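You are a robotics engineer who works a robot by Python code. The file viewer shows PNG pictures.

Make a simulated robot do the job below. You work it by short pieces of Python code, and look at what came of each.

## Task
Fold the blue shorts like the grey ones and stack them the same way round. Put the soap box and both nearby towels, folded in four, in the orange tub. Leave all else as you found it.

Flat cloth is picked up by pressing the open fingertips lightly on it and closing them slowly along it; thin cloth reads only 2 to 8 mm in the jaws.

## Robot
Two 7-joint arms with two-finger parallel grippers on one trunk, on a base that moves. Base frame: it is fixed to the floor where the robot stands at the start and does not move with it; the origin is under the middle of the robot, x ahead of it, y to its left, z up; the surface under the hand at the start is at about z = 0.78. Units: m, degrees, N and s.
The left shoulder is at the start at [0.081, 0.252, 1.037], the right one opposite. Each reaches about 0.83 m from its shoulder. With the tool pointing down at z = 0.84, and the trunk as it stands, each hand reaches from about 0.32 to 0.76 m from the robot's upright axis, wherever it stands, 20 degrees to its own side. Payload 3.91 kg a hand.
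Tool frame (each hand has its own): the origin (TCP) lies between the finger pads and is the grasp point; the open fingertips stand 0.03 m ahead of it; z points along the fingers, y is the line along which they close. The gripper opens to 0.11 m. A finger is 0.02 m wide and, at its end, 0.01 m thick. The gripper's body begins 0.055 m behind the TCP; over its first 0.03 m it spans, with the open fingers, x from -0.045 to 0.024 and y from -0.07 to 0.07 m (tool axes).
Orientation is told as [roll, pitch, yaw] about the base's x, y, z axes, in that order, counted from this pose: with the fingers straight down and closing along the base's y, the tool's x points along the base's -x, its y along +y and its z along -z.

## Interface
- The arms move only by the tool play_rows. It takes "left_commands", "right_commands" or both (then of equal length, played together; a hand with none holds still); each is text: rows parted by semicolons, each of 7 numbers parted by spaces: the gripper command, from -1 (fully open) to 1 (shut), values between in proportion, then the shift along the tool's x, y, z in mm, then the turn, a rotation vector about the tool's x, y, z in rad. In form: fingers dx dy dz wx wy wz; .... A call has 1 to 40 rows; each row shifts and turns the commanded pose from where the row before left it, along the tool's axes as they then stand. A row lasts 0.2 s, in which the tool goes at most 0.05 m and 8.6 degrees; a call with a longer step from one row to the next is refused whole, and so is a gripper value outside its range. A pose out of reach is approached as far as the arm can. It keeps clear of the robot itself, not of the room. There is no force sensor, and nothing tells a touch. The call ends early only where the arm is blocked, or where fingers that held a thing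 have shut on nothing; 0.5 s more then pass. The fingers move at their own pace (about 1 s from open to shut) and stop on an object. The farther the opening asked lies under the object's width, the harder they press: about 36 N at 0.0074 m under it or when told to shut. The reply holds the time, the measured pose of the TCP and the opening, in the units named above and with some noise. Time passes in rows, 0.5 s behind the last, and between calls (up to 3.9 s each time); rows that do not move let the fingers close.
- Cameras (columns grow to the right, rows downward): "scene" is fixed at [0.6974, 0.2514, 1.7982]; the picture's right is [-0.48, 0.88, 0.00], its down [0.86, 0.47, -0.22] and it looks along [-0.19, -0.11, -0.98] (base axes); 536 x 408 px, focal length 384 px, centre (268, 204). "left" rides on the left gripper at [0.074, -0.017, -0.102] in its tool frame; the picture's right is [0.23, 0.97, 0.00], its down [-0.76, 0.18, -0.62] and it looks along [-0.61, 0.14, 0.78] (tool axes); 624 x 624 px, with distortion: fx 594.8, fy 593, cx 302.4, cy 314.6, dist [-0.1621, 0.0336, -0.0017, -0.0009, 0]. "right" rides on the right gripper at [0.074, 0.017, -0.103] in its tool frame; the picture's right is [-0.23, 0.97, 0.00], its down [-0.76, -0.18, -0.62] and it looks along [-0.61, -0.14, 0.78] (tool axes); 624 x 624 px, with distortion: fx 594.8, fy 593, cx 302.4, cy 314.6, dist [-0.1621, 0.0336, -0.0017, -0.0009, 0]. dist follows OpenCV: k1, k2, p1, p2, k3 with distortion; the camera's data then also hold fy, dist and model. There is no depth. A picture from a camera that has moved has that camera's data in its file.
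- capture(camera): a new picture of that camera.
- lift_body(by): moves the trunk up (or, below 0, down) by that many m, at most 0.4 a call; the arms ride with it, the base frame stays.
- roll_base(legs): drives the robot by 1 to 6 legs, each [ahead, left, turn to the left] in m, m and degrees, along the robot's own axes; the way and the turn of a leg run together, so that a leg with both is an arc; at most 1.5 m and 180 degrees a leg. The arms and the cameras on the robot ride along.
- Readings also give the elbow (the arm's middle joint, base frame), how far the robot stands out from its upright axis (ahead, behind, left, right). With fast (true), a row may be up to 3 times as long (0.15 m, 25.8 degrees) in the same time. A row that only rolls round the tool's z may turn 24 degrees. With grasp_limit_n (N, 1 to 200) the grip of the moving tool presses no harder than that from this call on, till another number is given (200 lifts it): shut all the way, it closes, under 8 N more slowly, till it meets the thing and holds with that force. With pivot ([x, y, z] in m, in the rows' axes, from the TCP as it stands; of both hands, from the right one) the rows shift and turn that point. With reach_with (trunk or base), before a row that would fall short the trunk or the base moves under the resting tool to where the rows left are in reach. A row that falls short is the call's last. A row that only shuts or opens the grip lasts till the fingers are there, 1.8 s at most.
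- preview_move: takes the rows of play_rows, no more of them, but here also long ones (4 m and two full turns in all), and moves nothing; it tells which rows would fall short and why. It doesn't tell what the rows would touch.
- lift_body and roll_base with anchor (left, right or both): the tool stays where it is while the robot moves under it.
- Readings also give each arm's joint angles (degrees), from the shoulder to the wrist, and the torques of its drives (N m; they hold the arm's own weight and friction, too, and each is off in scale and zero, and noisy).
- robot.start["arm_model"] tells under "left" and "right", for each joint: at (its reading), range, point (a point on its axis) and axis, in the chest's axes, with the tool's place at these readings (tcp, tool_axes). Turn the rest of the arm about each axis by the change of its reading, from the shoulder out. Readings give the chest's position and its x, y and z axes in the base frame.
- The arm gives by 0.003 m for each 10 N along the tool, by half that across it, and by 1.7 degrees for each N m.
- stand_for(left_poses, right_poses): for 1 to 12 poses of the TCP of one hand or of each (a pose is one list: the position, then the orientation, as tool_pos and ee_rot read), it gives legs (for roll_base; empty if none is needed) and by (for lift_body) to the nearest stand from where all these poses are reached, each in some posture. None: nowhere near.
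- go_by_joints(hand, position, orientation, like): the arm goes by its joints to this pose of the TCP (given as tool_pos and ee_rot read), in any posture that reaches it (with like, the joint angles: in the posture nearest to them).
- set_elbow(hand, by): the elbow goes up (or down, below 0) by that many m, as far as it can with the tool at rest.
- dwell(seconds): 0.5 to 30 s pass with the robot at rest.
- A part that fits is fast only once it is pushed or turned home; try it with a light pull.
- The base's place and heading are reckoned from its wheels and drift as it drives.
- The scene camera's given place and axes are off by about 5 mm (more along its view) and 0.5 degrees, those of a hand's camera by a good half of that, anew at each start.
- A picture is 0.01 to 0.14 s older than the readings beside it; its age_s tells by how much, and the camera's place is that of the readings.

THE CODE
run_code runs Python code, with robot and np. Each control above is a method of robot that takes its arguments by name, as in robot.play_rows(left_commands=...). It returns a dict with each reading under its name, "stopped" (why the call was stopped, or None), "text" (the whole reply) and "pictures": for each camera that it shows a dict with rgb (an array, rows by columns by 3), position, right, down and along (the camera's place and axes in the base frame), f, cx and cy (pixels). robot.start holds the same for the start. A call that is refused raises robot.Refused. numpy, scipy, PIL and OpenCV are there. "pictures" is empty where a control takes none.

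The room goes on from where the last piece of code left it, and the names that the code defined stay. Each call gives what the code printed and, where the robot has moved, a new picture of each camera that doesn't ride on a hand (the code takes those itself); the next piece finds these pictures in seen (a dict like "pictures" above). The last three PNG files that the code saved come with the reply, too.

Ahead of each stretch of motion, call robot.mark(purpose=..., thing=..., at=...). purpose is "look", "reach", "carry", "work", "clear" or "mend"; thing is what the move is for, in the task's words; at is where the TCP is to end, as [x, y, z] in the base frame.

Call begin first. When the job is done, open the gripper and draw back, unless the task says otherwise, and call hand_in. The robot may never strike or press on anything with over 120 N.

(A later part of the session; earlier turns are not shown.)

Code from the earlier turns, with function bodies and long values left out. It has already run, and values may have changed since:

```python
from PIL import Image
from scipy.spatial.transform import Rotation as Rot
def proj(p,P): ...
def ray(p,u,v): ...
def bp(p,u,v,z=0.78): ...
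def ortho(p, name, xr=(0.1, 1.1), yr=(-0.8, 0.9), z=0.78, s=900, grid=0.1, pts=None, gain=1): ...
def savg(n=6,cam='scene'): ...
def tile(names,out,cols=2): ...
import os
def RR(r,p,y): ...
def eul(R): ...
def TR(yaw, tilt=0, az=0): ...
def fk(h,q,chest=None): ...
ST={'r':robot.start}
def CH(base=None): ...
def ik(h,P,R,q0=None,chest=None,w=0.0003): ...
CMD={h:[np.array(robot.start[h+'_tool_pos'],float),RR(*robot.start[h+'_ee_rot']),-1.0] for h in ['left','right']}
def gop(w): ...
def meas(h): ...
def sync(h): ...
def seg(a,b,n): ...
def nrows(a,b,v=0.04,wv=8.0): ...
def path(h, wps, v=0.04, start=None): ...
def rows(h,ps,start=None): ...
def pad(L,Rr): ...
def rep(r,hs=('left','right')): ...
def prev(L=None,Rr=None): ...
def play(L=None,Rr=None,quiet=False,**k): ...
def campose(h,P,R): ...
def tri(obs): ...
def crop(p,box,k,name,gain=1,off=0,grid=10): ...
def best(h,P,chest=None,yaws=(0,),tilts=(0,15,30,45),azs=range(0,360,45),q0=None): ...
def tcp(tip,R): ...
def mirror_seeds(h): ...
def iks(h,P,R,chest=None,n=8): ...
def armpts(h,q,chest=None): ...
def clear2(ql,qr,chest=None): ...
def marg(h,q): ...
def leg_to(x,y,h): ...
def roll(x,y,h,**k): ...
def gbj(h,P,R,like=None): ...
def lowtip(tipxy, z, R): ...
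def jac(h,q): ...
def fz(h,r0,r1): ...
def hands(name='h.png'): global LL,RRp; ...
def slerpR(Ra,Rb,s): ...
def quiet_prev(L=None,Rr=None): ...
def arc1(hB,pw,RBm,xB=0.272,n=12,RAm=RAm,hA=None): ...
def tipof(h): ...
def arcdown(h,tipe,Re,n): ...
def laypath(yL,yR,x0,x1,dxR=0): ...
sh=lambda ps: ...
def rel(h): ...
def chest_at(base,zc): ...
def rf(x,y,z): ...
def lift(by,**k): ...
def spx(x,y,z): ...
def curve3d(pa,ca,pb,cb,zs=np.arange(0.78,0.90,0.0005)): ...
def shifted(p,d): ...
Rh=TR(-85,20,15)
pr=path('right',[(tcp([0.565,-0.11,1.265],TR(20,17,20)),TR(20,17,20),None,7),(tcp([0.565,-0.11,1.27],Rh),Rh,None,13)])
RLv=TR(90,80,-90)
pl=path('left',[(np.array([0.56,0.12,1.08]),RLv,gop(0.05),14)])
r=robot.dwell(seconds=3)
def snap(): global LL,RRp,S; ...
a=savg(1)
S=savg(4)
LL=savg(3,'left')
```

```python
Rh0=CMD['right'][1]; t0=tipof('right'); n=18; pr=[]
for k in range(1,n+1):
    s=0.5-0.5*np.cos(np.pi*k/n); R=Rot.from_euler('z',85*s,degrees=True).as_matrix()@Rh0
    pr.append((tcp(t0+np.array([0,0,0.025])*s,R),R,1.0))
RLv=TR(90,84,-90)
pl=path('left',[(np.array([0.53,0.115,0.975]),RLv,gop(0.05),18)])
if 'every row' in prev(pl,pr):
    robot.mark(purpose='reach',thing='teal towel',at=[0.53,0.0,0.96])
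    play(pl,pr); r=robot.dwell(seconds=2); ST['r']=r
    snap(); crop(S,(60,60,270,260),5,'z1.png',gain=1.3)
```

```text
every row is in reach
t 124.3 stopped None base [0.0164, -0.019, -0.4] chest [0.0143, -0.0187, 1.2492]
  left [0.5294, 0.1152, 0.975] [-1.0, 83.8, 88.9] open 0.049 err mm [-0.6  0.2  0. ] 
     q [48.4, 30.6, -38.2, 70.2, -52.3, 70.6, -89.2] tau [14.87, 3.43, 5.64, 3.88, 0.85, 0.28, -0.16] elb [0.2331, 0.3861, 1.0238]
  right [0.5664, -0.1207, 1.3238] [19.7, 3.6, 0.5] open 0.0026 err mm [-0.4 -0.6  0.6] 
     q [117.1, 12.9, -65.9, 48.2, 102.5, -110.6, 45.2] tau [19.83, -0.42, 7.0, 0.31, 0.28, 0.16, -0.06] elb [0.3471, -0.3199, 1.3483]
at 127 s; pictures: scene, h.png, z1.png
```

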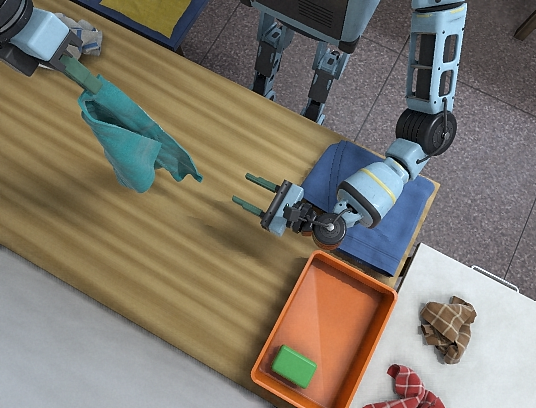

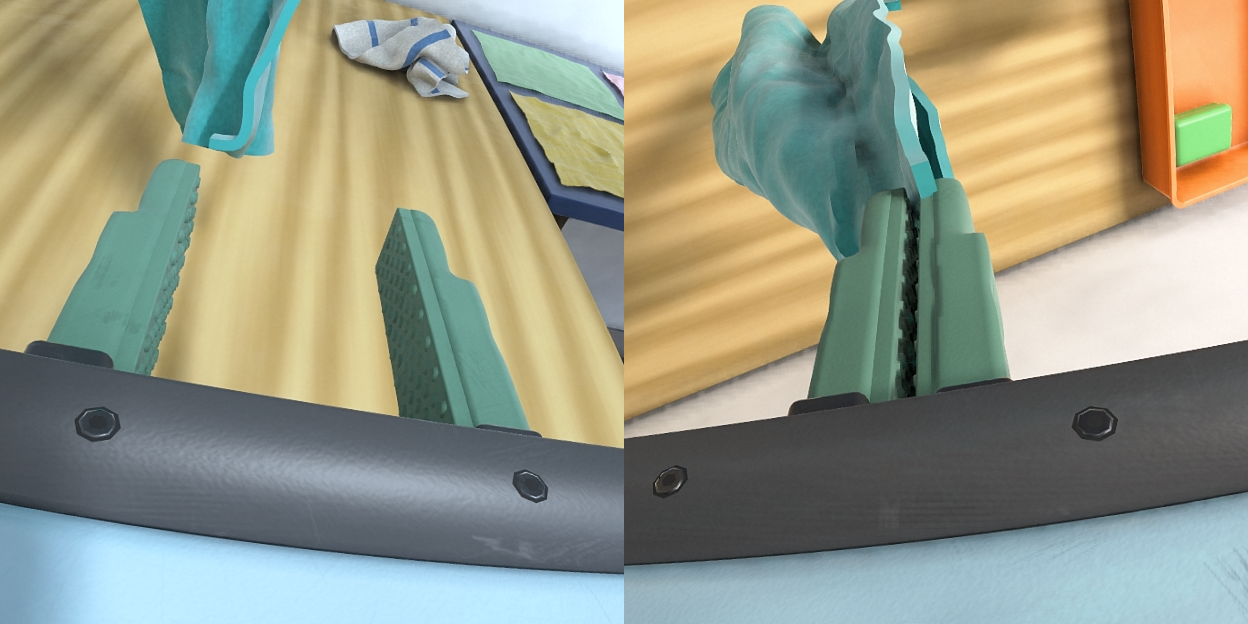

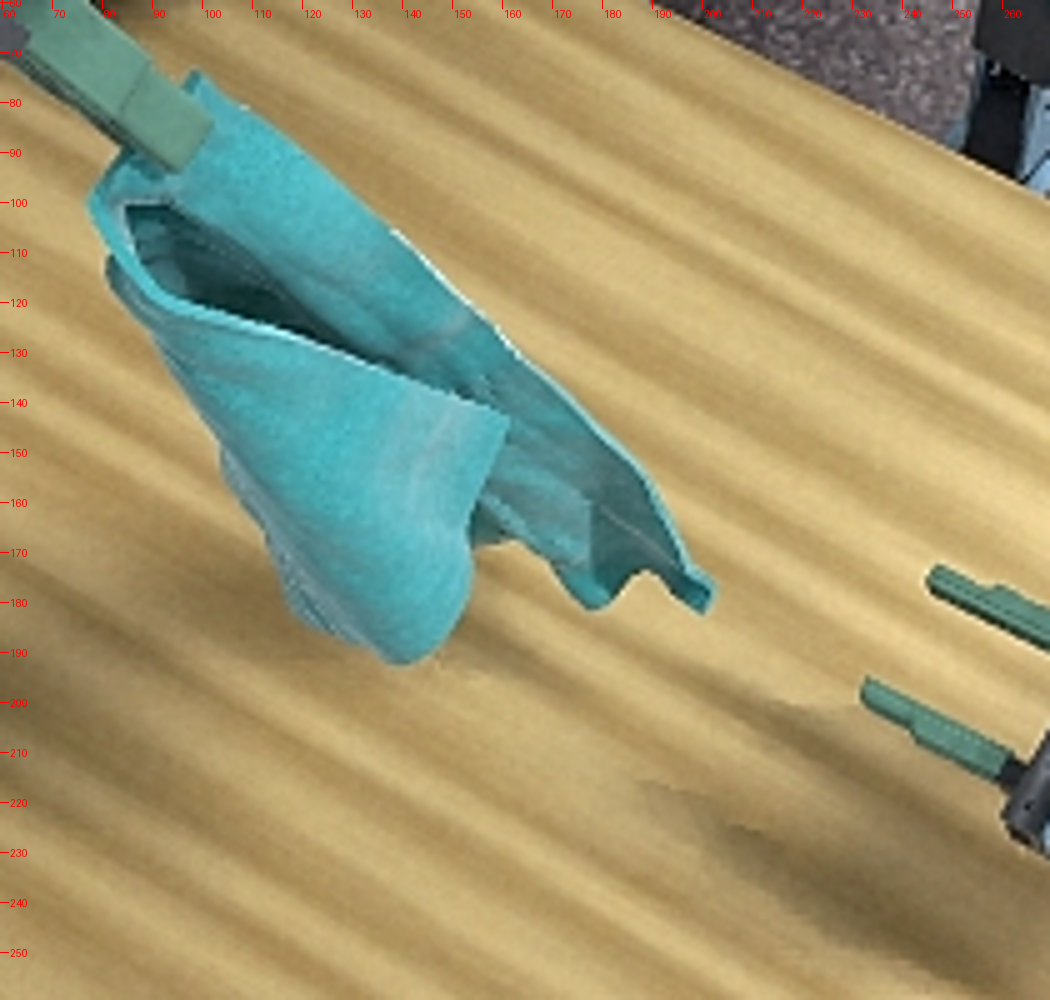

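```python
S=savg(3); LL=savg(2,'left')
crop(LL,(150,0,330,180),5,'z1.png',grid=10); crop(S,(160,135,215,195),15,'z2.png',gain=1.3,grid=5)
# scene-to-hand offset from the left fingertips
P,R=meas('left'); op=ST['r']['left_opening']
for sgn,px in ((1,(245.5,175)),(-1,(232.5,198))):
    X=P+0.03*R[:,2]+sgn*(op/2+0.004)*R[:,1]+0.005*R[:,0]; print(X.round(4),proj(S,X).round(1),px,(X-bp(S,*px,X[2])).round(4))
print('c4',tri([(S,200,181.5),(LL,211,146)]))
for o in curve3d(LL,[(211,146),(238,143),(247,125),(249,92),(268,55),(288,12)],S,[(200,182),(202,178),(199,174),(196.5,170),(194,165),(190.5,157.5),(186,151),(175,141),(163,130)],zs=np.arange(0.9,1.1,0.0005)): print(o)
```

```text
[0.5012 0.0847 0.977 ] [244.6 174.9] (245.5, 175) [ 0.0006 -0.0018  0.    ]
[0.5582 0.0846 0.9771] [231.8 196.6] (232.5, 198) [-0.002  -0.0028  0.    ]
c4 (array([ 0.5588, -0.0062,  0.9358]), [0.0034, 0.0034])
(array([ 0.562 , -0.0048,  0.9355]), 2.5)
(array([ 0.5516, -0.0062,  0.9385]), 0.1)
(array([ 0.5493, -0.0037,  0.9485]), 0.1)
(array([0.5508, 0.0015, 0.9645]), 0.1)
(array([ 0.5466, -0.0085,  0.976 ]), 0.0)
(array([ 0.5426, -0.0156,  0.991 ]), 0.1)
at 127 s; pictures: z1.png, z2.png
```

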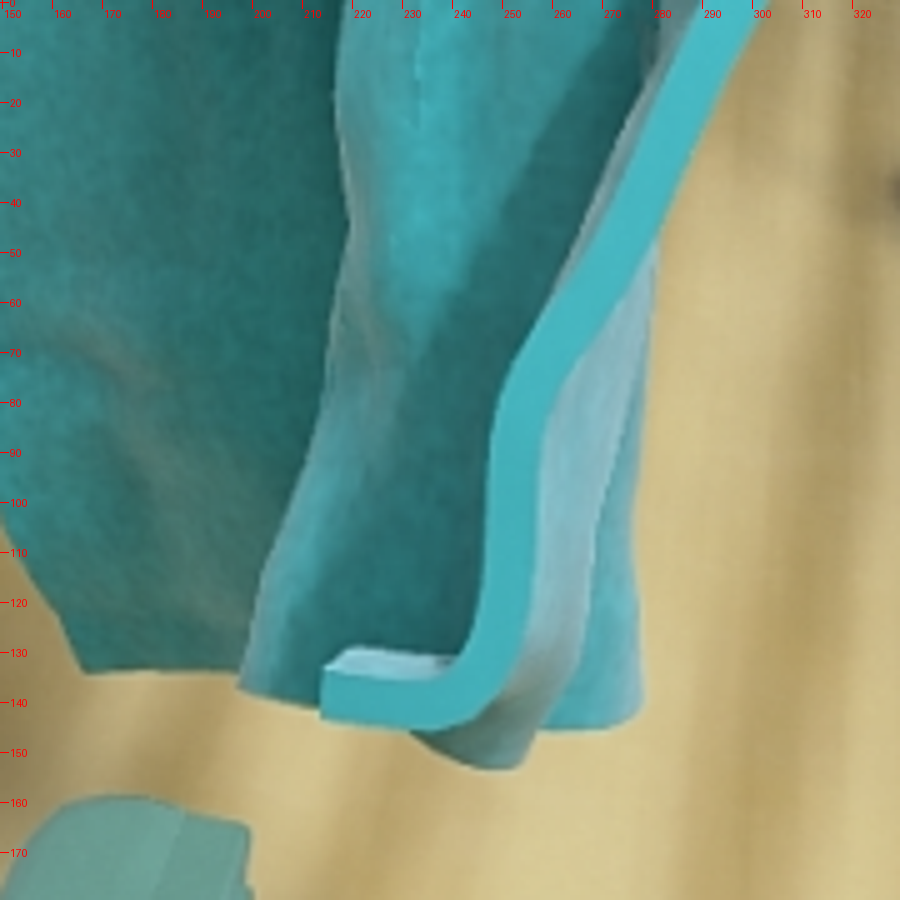

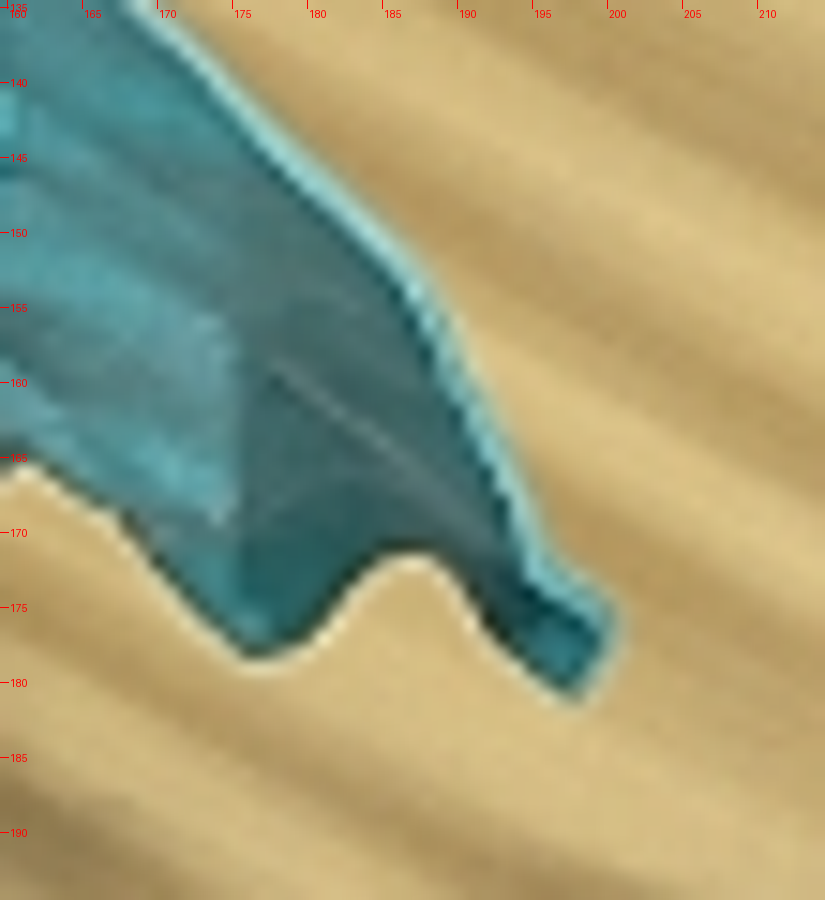

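```python
RLg=TR(90,77,-90); tg=np.array([0.550,-0.022,0.948])
pl=path('left',[(tcp(tg-0.04*RLg[:,2],RLg),RLg,gop(0.042),3),(tcp(tg,RLg),RLg,None,3)])
if 'every row' in prev(pl):
    robot.mark(purpose='reach',thing='teal towel',at=tcp(tg,RLg).tolist())
    play(pl); snap(); crop(S,(150,125,250,215),10,'z2.png',gain=1.3,grid=5)
```

```text
every row is in reach
t 129.1 stopped None base [0.0164, -0.019, -0.4] chest [0.0144, -0.0186, 1.2492]
  left [0.5498, 0.0066, 0.9549] [-0.5, 76.9, 89.2] open 0.0422 err mm [-0.2 -0.6  0.2] 
     q [54.9, 19.3, -46.7, 64.5, -62.4, 62.0, -84.5] tau [15.4, 0.58, 5.39, 4.95, 0.73, -0.01, -0.03] elb [0.2722, 0.3221, 1.0271]
at 129 s; pictures: scene, h.png, z2.png
```

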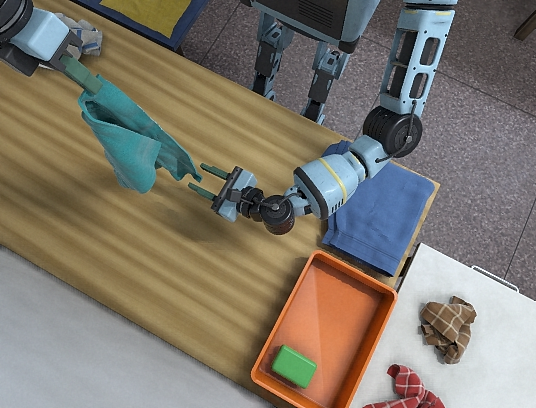

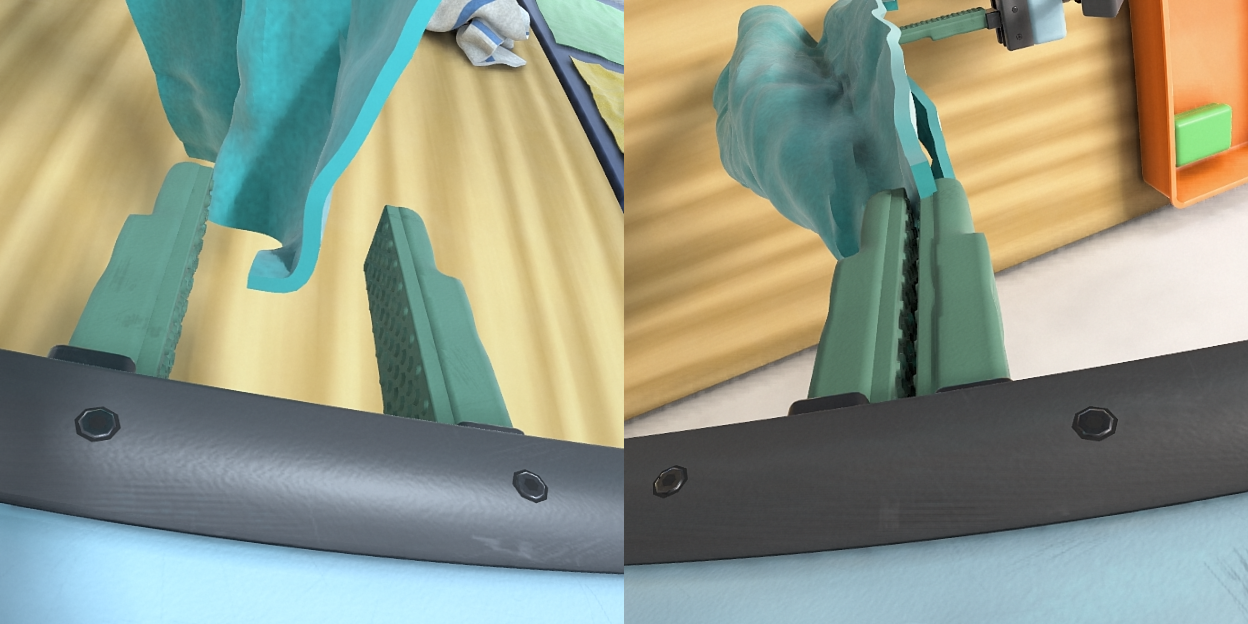

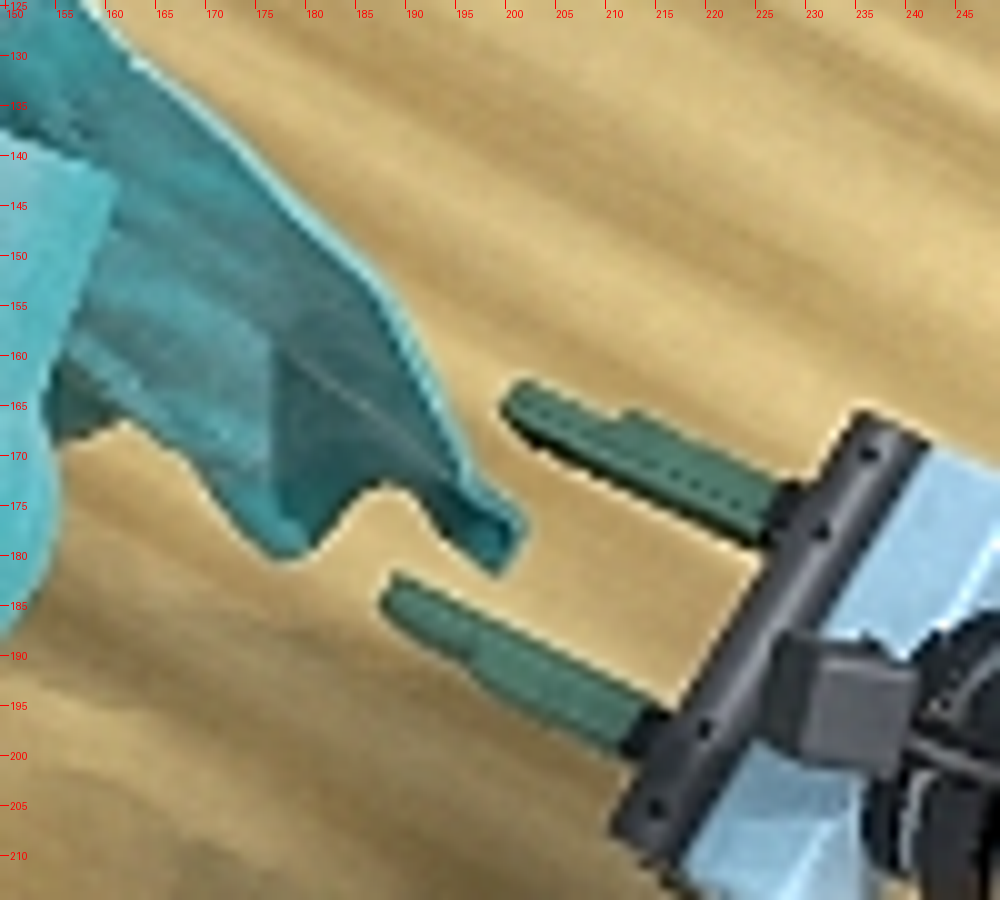

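```python
tg2=tg+0.011*RLg[:,2]+[0,0,0.002]
robot.mark(purpose='reach',thing='teal towel',at=tcp(tg2,RLg).tolist())
play(path('left',[(tcp(tg2,RLg),RLg,gop(0.036),1),(None,None,1.0,1)]))
snap(); crop(S,(150,125,250,215),10,'z2.png',gain=1.3,grid=5)
print(np.linalg.norm(tipof('left')-tipof('right')))
```

```text
t 130.2 stopped None base [0.0164, -0.019, -0.4] chest [0.0144, -0.0186, 1.2492]
  left [0.5495, -0.0035, 0.9544] [-0.4, 76.9, 89.5] open 0.0029 err mm [-0.5 -0.   0.1] 
     q [55.1, 18.3, -47.1, 64.4, -62.9, 61.0, -84.1] tau [15.67, -0.21, 5.5, 4.44, 0.73, 0.09, -0.09] elb [0.2743, 0.3159, 1.026]
0.35628078541656677
at 131 s; pictures: scene, h.png, z2.png
```

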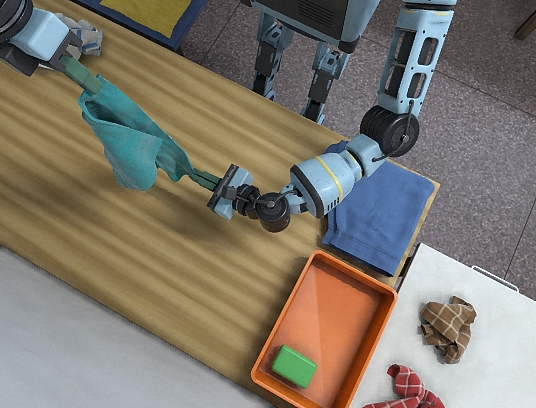

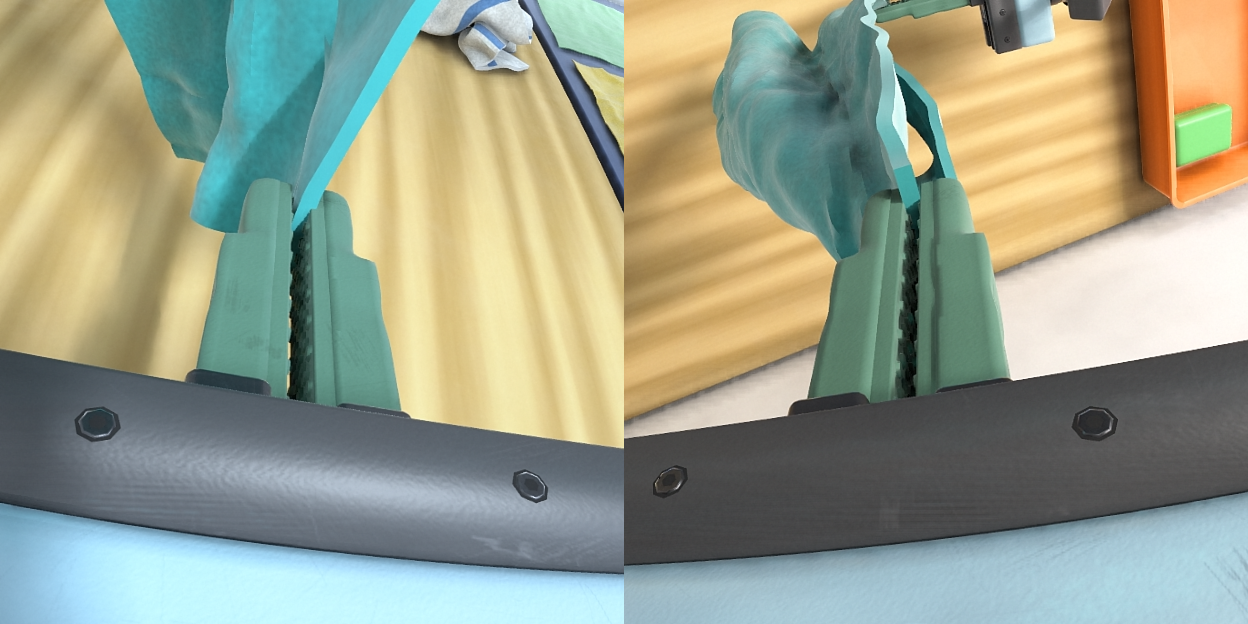

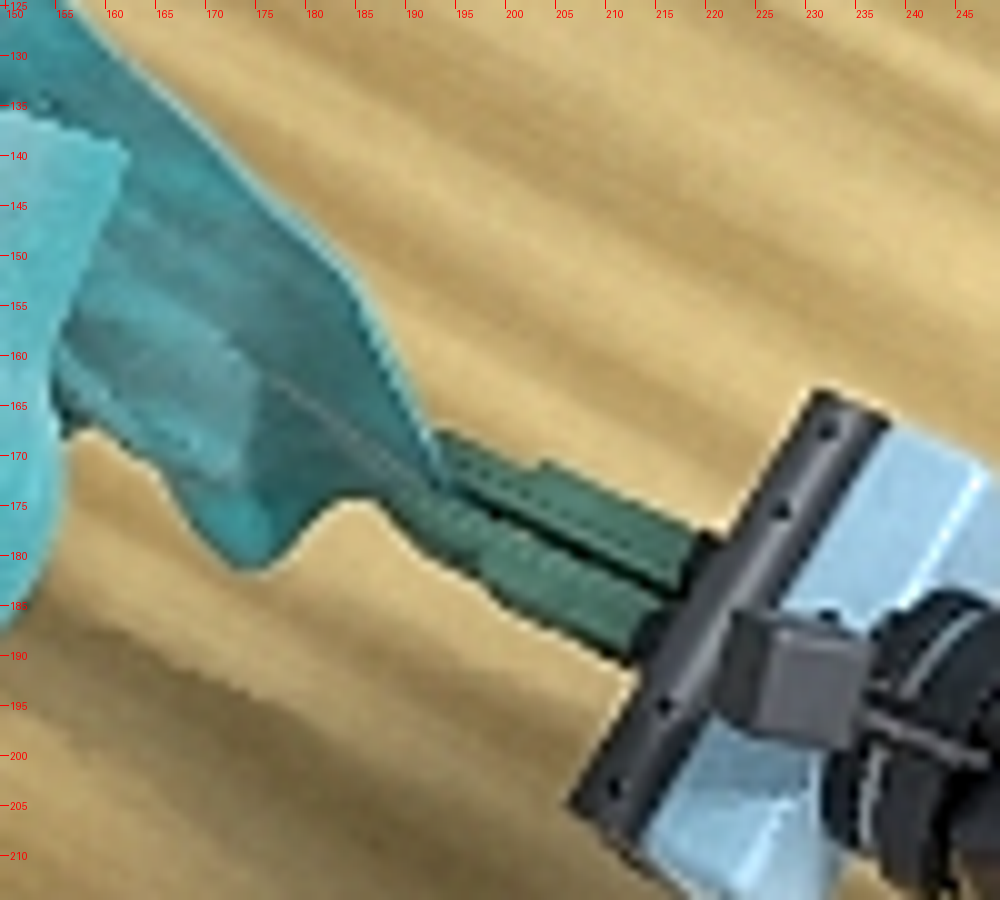

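```python
def level(mid1,dist,RL1,RR1,n=20,bump=0.04,az=-90):
    tl,tr=tipof('left'),tipof('right'); m0=(tl+tr)/2; d0=np.linalg.norm(tr-tl); u0=(tr-tl)/d0
    u1=np.array([np.cos(np.radians(az)),np.sin(np.radians(az)),0]); ax=np.cross(u0,u1); an=np.arccos(np.clip(u0@u1,-1,1)); ax=ax/np.linalg.norm(ax)
    pl=[];pr=[]
    for k in range(1,n+1):
        x=k/n; s=0.6*x+0.4*(0.5-0.5*np.cos(np.pi*x))
        m=m0+(np.array(mid1)-m0)*s+[0,0,bump*np.sin(np.pi*s)]; u=Rot.from_rotvec(ax*an*s).apply(u0); d=d0+(dist-d0)*s-0.012*np.sin(np.pi*s)
        Rl=slerpR(CMD['left'][1],RL1,s); Rr=slerpR(CMD['right'][1],RR1,s)
        pl.append((tcp(m-u*d/2,Rl),Rl,1.0)); pr.append((tcp(m+u*d/2,Rr),Rr,1.0))
    return pl,pr
RL1=TR(90,15,-90); RR1=TR(-90,48,90)
pl,pr=level([0.38,-0.13,1.09],0.352,RL1,RR1)
if 'every row' in prev(pl,pr):
    robot.mark(purpose='work',thing='teal towel',at=pl[-1][0].tolist())
    play(pl,pr); snap(); crop(S,(90,20,340,240),4,'z1.png',gain=1.3)
```

```text
every row is in reach
t 136.3 stopped None base [0.0163, -0.019, -0.4] chest [0.014, -0.0186, 1.2497]
  left [0.3793, 0.054, 1.1183] [-0.2, 15.2, 90.0] open 0.0029 err mm [-0.7  0.2 -0.7] 
     q [91.9, 33.7, -69.2, 120.2, -87.8, 92.2, -4.3] tau [13.62, 0.6, 8.17, -1.36, 0.04, -0.19, -0.16] elb [0.3258, 0.3931, 1.2099]
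  right [0.3797, -0.3296, 1.1106] [-0.5, 48.0, -90.5] open 0.0026 err mm [-0.3 -1.3  0.5] 
     q [87.3, 83.3, -76.5, 113.7, 132.3, -68.7, 111.7] tau [8.92, 2.54, 9.91, -1.0, 0.57, 0.13, 0.05] elb [0.099, -0.598, 1.2358]
at 137 s; pictures: scene, h.png, z1.png
```

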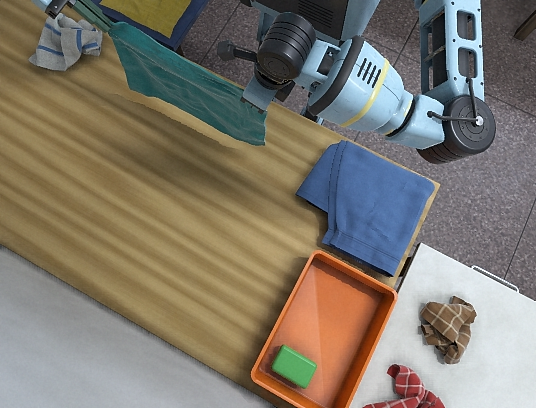

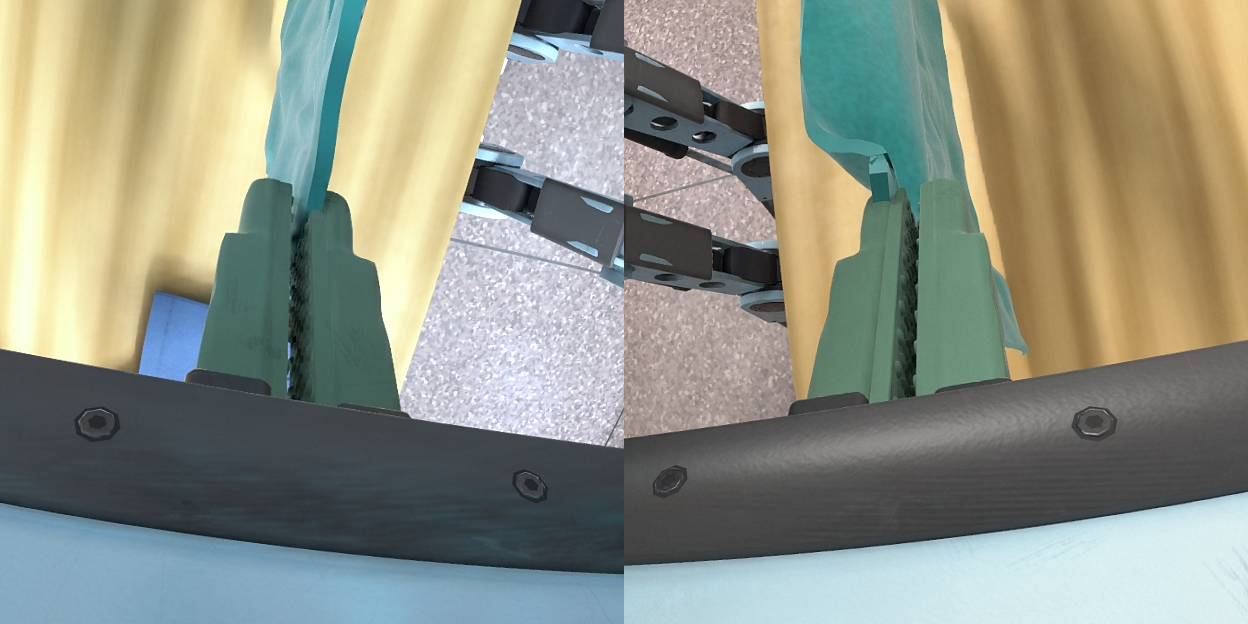

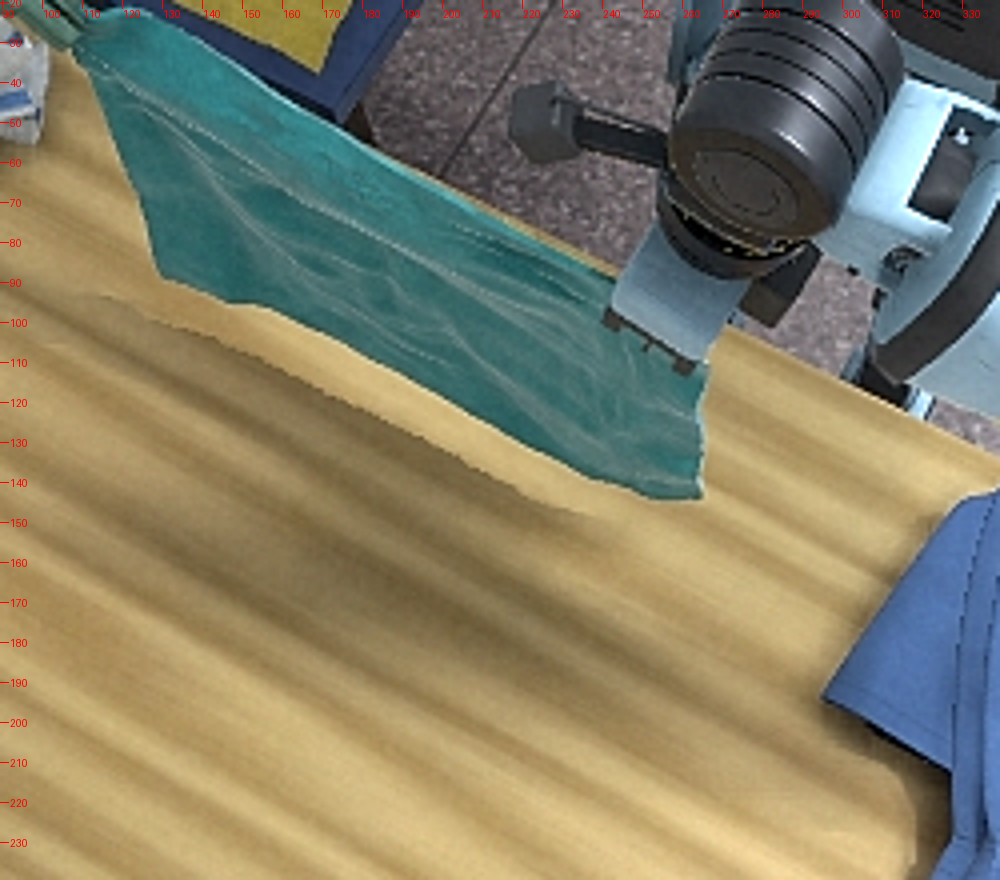

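```python
for z in (0.82,0.84,0.86): print(z,bp(S,129,88,z).round(3),bp(S,264,143.5,z).round(3))
yl,yr=0.047,-0.308
def both(pts,RLs,RRs,ns,yl=yl,yr=yr,g=None):
    pl=path('left',[(tcp([x,yl,z],R),R,g,n) for (x,z),R,n in zip(pts,RLs,ns)])
    pr=path('right',[(tcp([x,yr,z],R),R,g,n) for (x,z),R,n in zip(pts,RRs,ns)])
    return pl,pr
def leanx(R,a): return Rot.from_euler('y',-a,degrees=True).as_matrix()@R   # fingers lean toward +x
pl,pr=both([(0.39,1.045),(0.50,0.955),(0.615,0.87)],[RL1,leanx(RL1,5),leanx(RL1,15)],[RR1,leanx(RR1,3),leanx(RR1,8)],[2,5,5])
if 'every row' in prev(pl,pr):
    robot.mark(purpose='work',thing='teal towel',at=pl[-1][0].tolist())
    play(pl,pr); snap(); S=savg(); ortho(S,'o.png',xr=(0.25,0.75),yr=(-0.5,0.2),z=0.784,s=1800,grid=0.05,gain=1.3)
```

```text
0.82 [ 0.398 -0.356  0.82 ] [0.362 0.055 0.82 ]
0.84 [ 0.404 -0.344  0.84 ] [0.368 0.059 0.84 ]
0.86 [ 0.41  -0.331  0.86 ] [0.375 0.063 0.86 ]
every row is in reach
t 142.2 stopped None base [0.0163, -0.019, -0.4] chest [0.0144, -0.0187, 1.2493]
  left [0.6069, 0.0544, 0.8977] [-15.4, 14.6, 85.7] open 0.0029 err mm [-0.6 -0.4 -0.3] 
     q [77.5, 18.6, -79.3, 67.0, -112.2, 62.6, -44.4] tau [18.54, -0.44, 7.33, 1.67, -0.13, -0.21, -0.07] elb [0.335, 0.31, 1.12]
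  right [0.6116, -0.3309, 0.8908] [11.6, 47.3, -81.3] open 0.0026 err mm [-0.6 -0.6  0.9] 
     q [76.4, 29.5, -77.0, 24.2, 130.8, -76.8, 65.1] tau [18.36, 3.83, 5.25, 0.05, 0.67, -0.08, 0.0] elb [0.3109, -0.41, 1.1239]
at 143 s; pictures: scene, h.png, o.png
```

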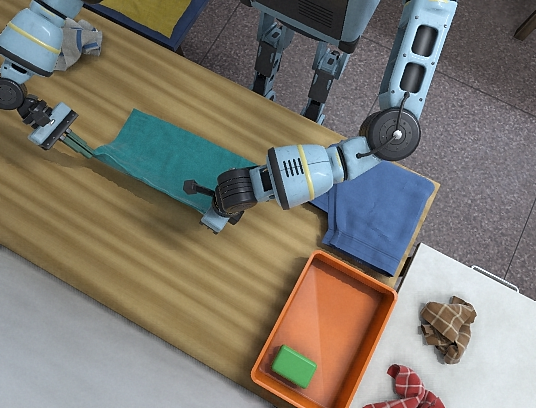

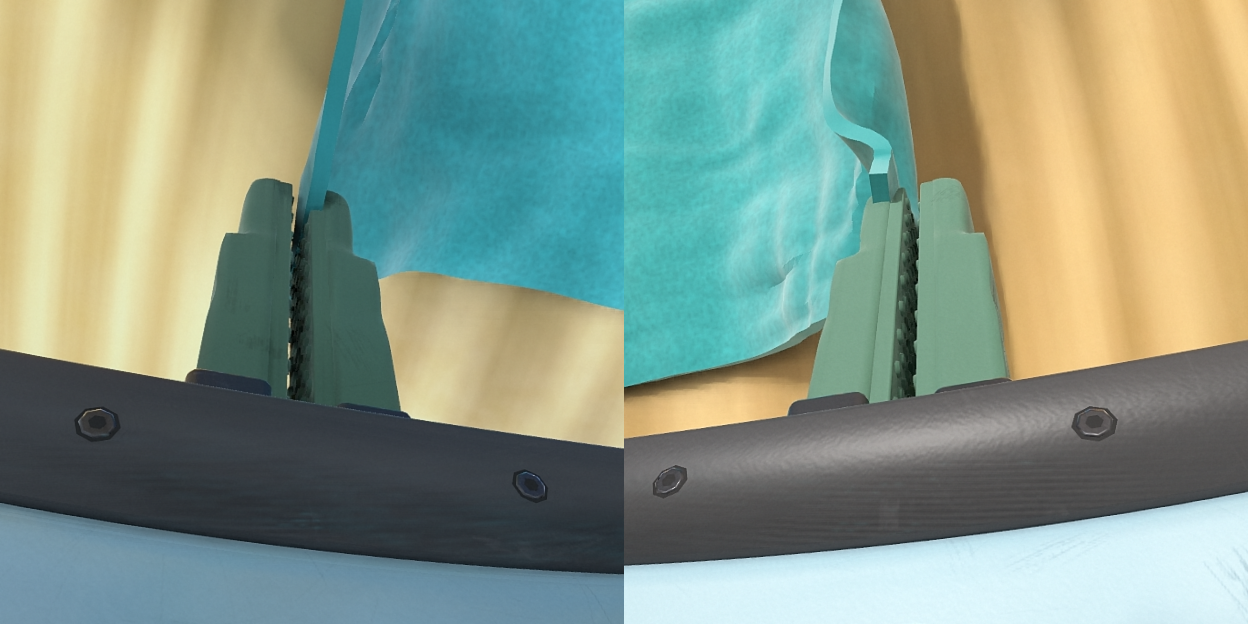

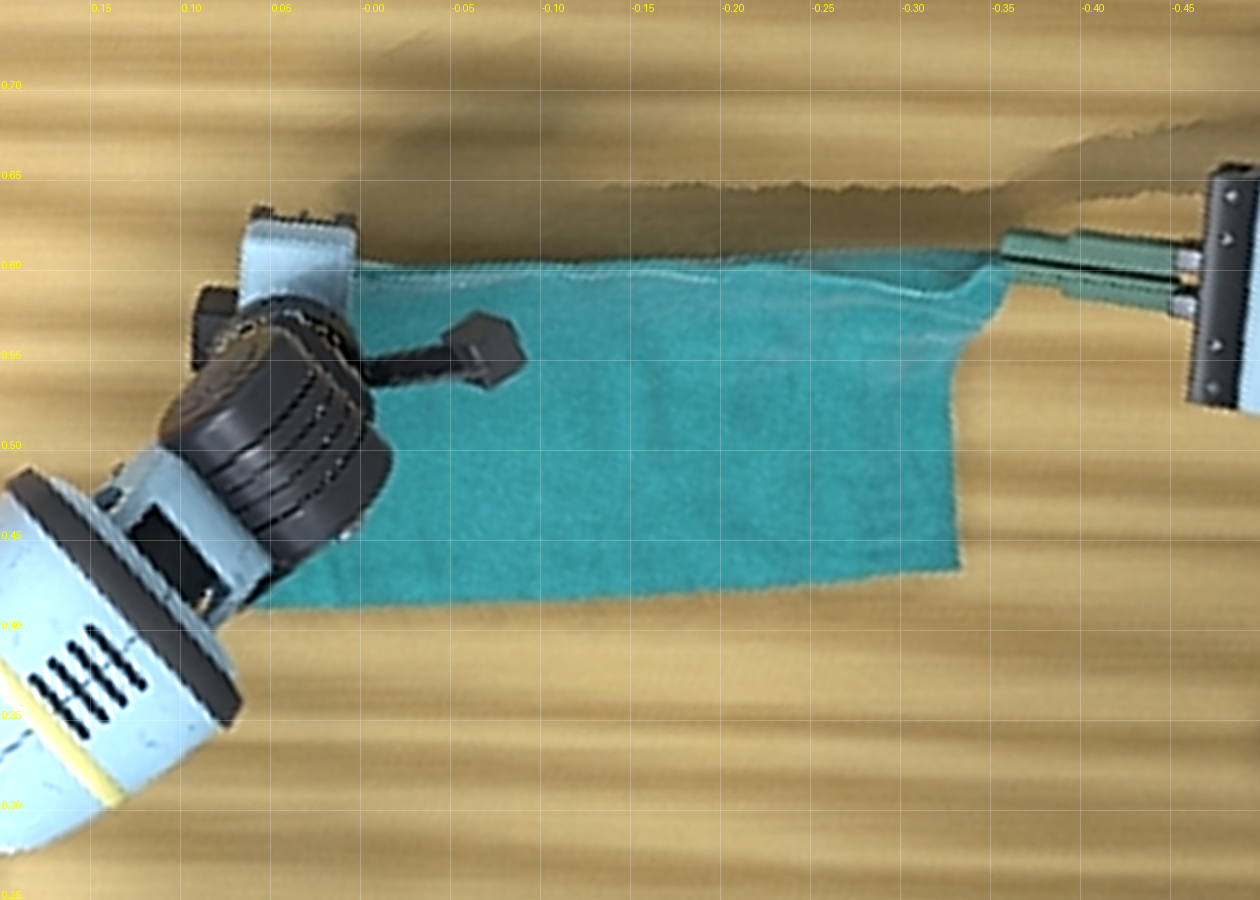

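```python
def lowbody(tip,R): return min((np.array(tip)+R@np.array([x,y,-0.085]))[2] for x in (-0.045,0.024) for y in (-0.07,0.07))
RLe=leanx(TR(90,10,-90),35); RRe=leanx(TR(-90,42,90),20)
def foldback(h,tipe,Re,apex,n=9):
    t0=tipof(h); Rs=CMD[h][1]; o=[]; tipe=np.array(tipe)
    for k in range(1,n+1):
        s=k/n; R=slerpR(Rs,Re,s); t=t0+(tipe-t0)*s; t[2]+=apex*np.sin(np.pi*s)
        o.append((tcp(t,R),R,CMD[h][2]))
    return o
eL=[0.436,0.040,0.812]; eR=[0.456,-0.323,0.812]
print(lowbody(eL,RLe),lowbody(eR,RRe))
pl=foldback('left',eL,RLe,0.035); pr=foldback('right',eR,RRe,0.035)
if 'every row' in prev(pl,pr):
    robot.mark(purpose='work',thing='teal towel',at=pl[-1][0].tolist())
    play(pl,pr); snap(); S=savg(); ortho(S,'o.png',xr=(0.25,0.75),yr=(-0.5,0.2),z=0.788,s=1800,grid=0.05,gain=1.3)
    ortho(RRp,'a.png',xr=(0.38,0.58),yr=(-0.38,-0.18),z=0.785,s=3000,grid=0.05)
    ortho(LL,'b.png',xr=(0.38,0.58),yr=(-0.08,0.12),z=0.785,s=3000,grid=0.05)
    tile(['b.png','a.png'],'t.png'); os.remove('a.png'); os.remove('b.png')
```

```text
0.8340187769173811 0.8191214760135082
every row is in reach
t 145.1 stopped None base [0.0164, -0.019, -0.4] chest [0.0147, -0.0189, 1.2491]
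  left [0.4183, 0.0443, 0.8364] [-35.5, 8.4, 84.0] open 0.0026 err mm [-0.8 -0.9  0.2] 
     q [73.8, 28.9, -107.8, 112.4, -164.0, 67.8, 13.0] tau [12.28, -0.13, 6.89, 1.43, -0.45, 0.46, -0.1] elb [0.3019, 0.3682, 1.0959]
  right [0.4483, -0.3434, 0.833] [25.8, 39.1, -73.1] open 0.0026 err mm [-0.1 -0.3  0.1] 
     q [56.6, 64.9, -79.7, 88.0, 126.5, -36.3, 69.1] tau [11.06, 9.98, 8.95, 0.5, 0.18, 0.07, -0.04] elb [0.1551, -0.5601, 1.1311]
at 145 s; pictures: scene, h.png, o.png, t.png
```

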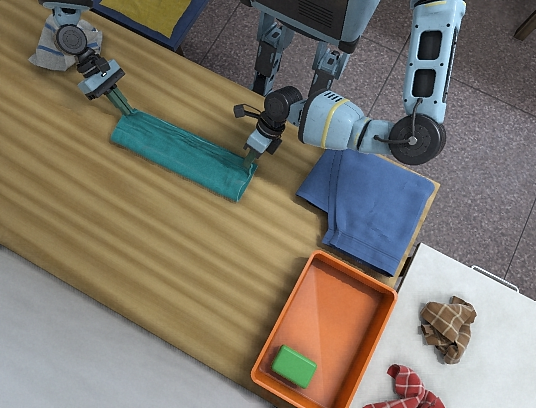

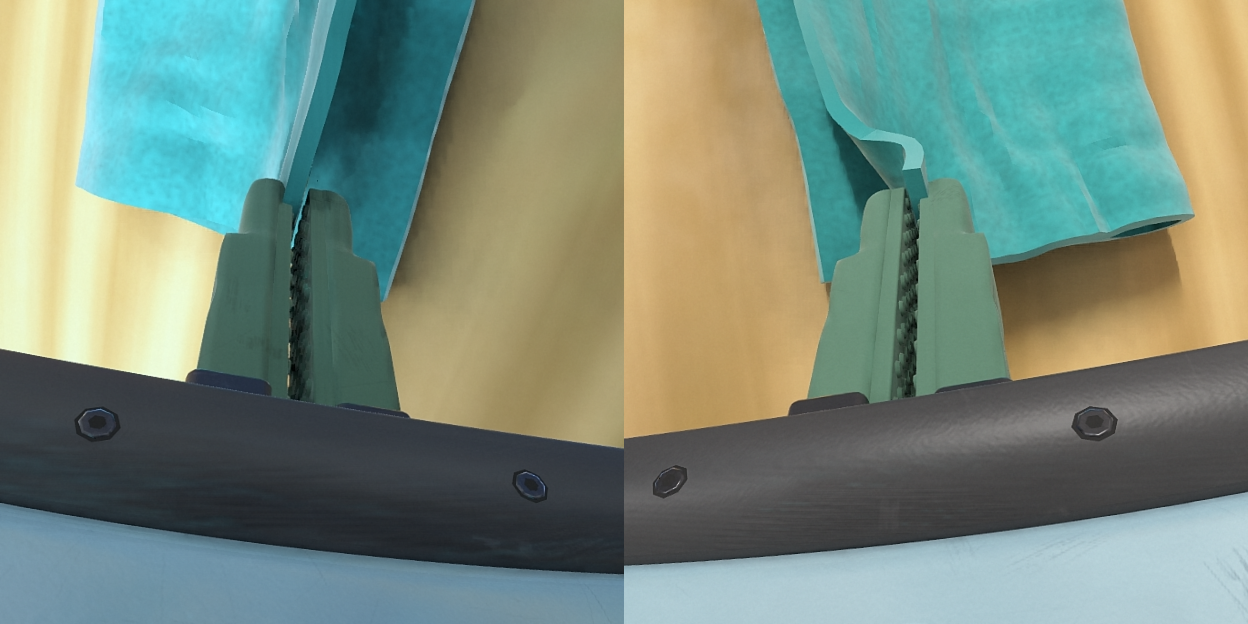

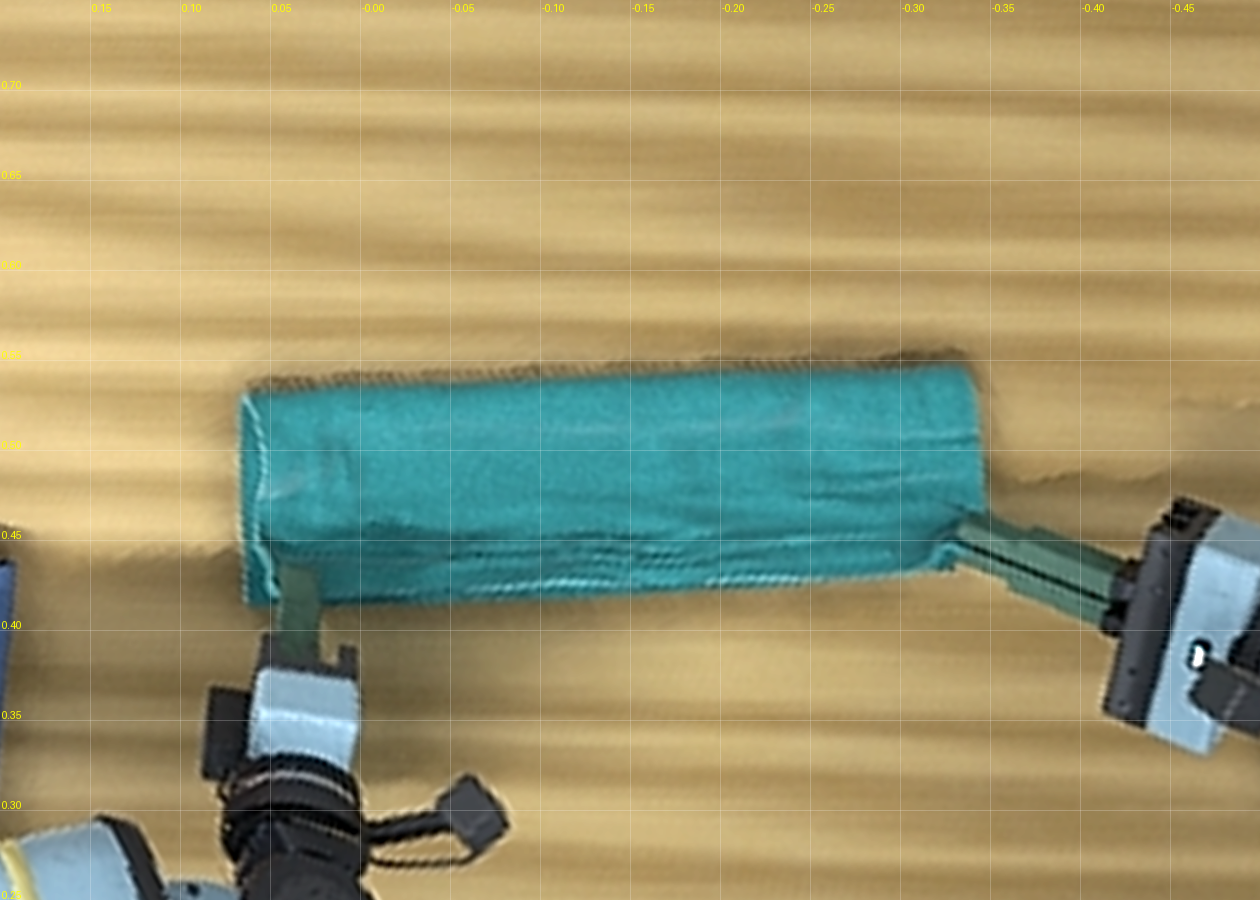

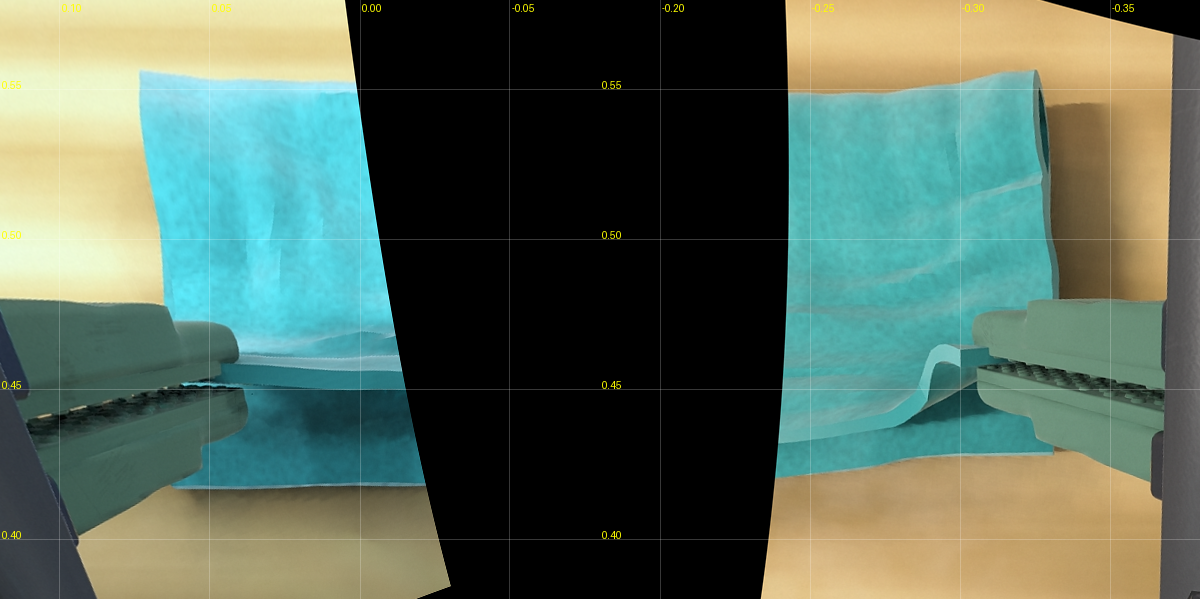

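```python
eL=np.array([0.433,0.043,0.797]); eR=np.array([0.451,-0.321,0.803])
print(lowbody(eL,RLe),lowbody(eR,RRe))
robot.mark(purpose='work',thing='teal towel',at=tcp(eL,RLe).tolist())
play(path('left',[(tcp(eL,RLe),RLe,None,1)]),path('right',[(tcp(eR,RRe),RRe,None,1)]),quiet=True)
pl=path('left',[(tcp(eL+[0,0,0.004],RLe),RLe,gop(0.018),1),(tcp(eL+[-0.03,0.003,0.008],RLe),RLe,None,2),(tcp(eL+[-0.04,0.0,0.06],RLe),RLe,None,2)])
pr=path('right',[(tcp(eR+[0,0,0.003],RRe),RRe,gop(0.018),1),(tcp(eR+[-0.022,-0.022,0.006],RRe),RRe,None,2),(tcp(eR+[-0.03,-0.04,0.06],RRe),RRe,None,2)])
RM=TR(3,0,0)
pl2=path('left',[(tcp([0.47,-0.125,0.87],RM),RM,gop(0.055),11)],start=pl[-1])
Rv=TR(-75,5,90)
pr2=path('right',[(np.array([0.385,-0.49,0.985]),Rv,-1,11)],start=pr[-1])
if 'every row' in prev(pl+pl2,pr+pr2):
    robot.mark(purpose='clear',thing='teal towel',at=pl[-1][0].tolist())
    play(pl,pr,quiet=True); S=savg(); ortho(S,'o.png',xr=(0.25,0.75),yr=(-0.5,0.2),z=0.788,s=1800,grid=0.05,gain=1.3); ST1=S
    snap()
```

```text
0.8190187769173811 0.8101214760135081
every row is in reach
at 148 s; pictures: scene, o.png, h.png
```

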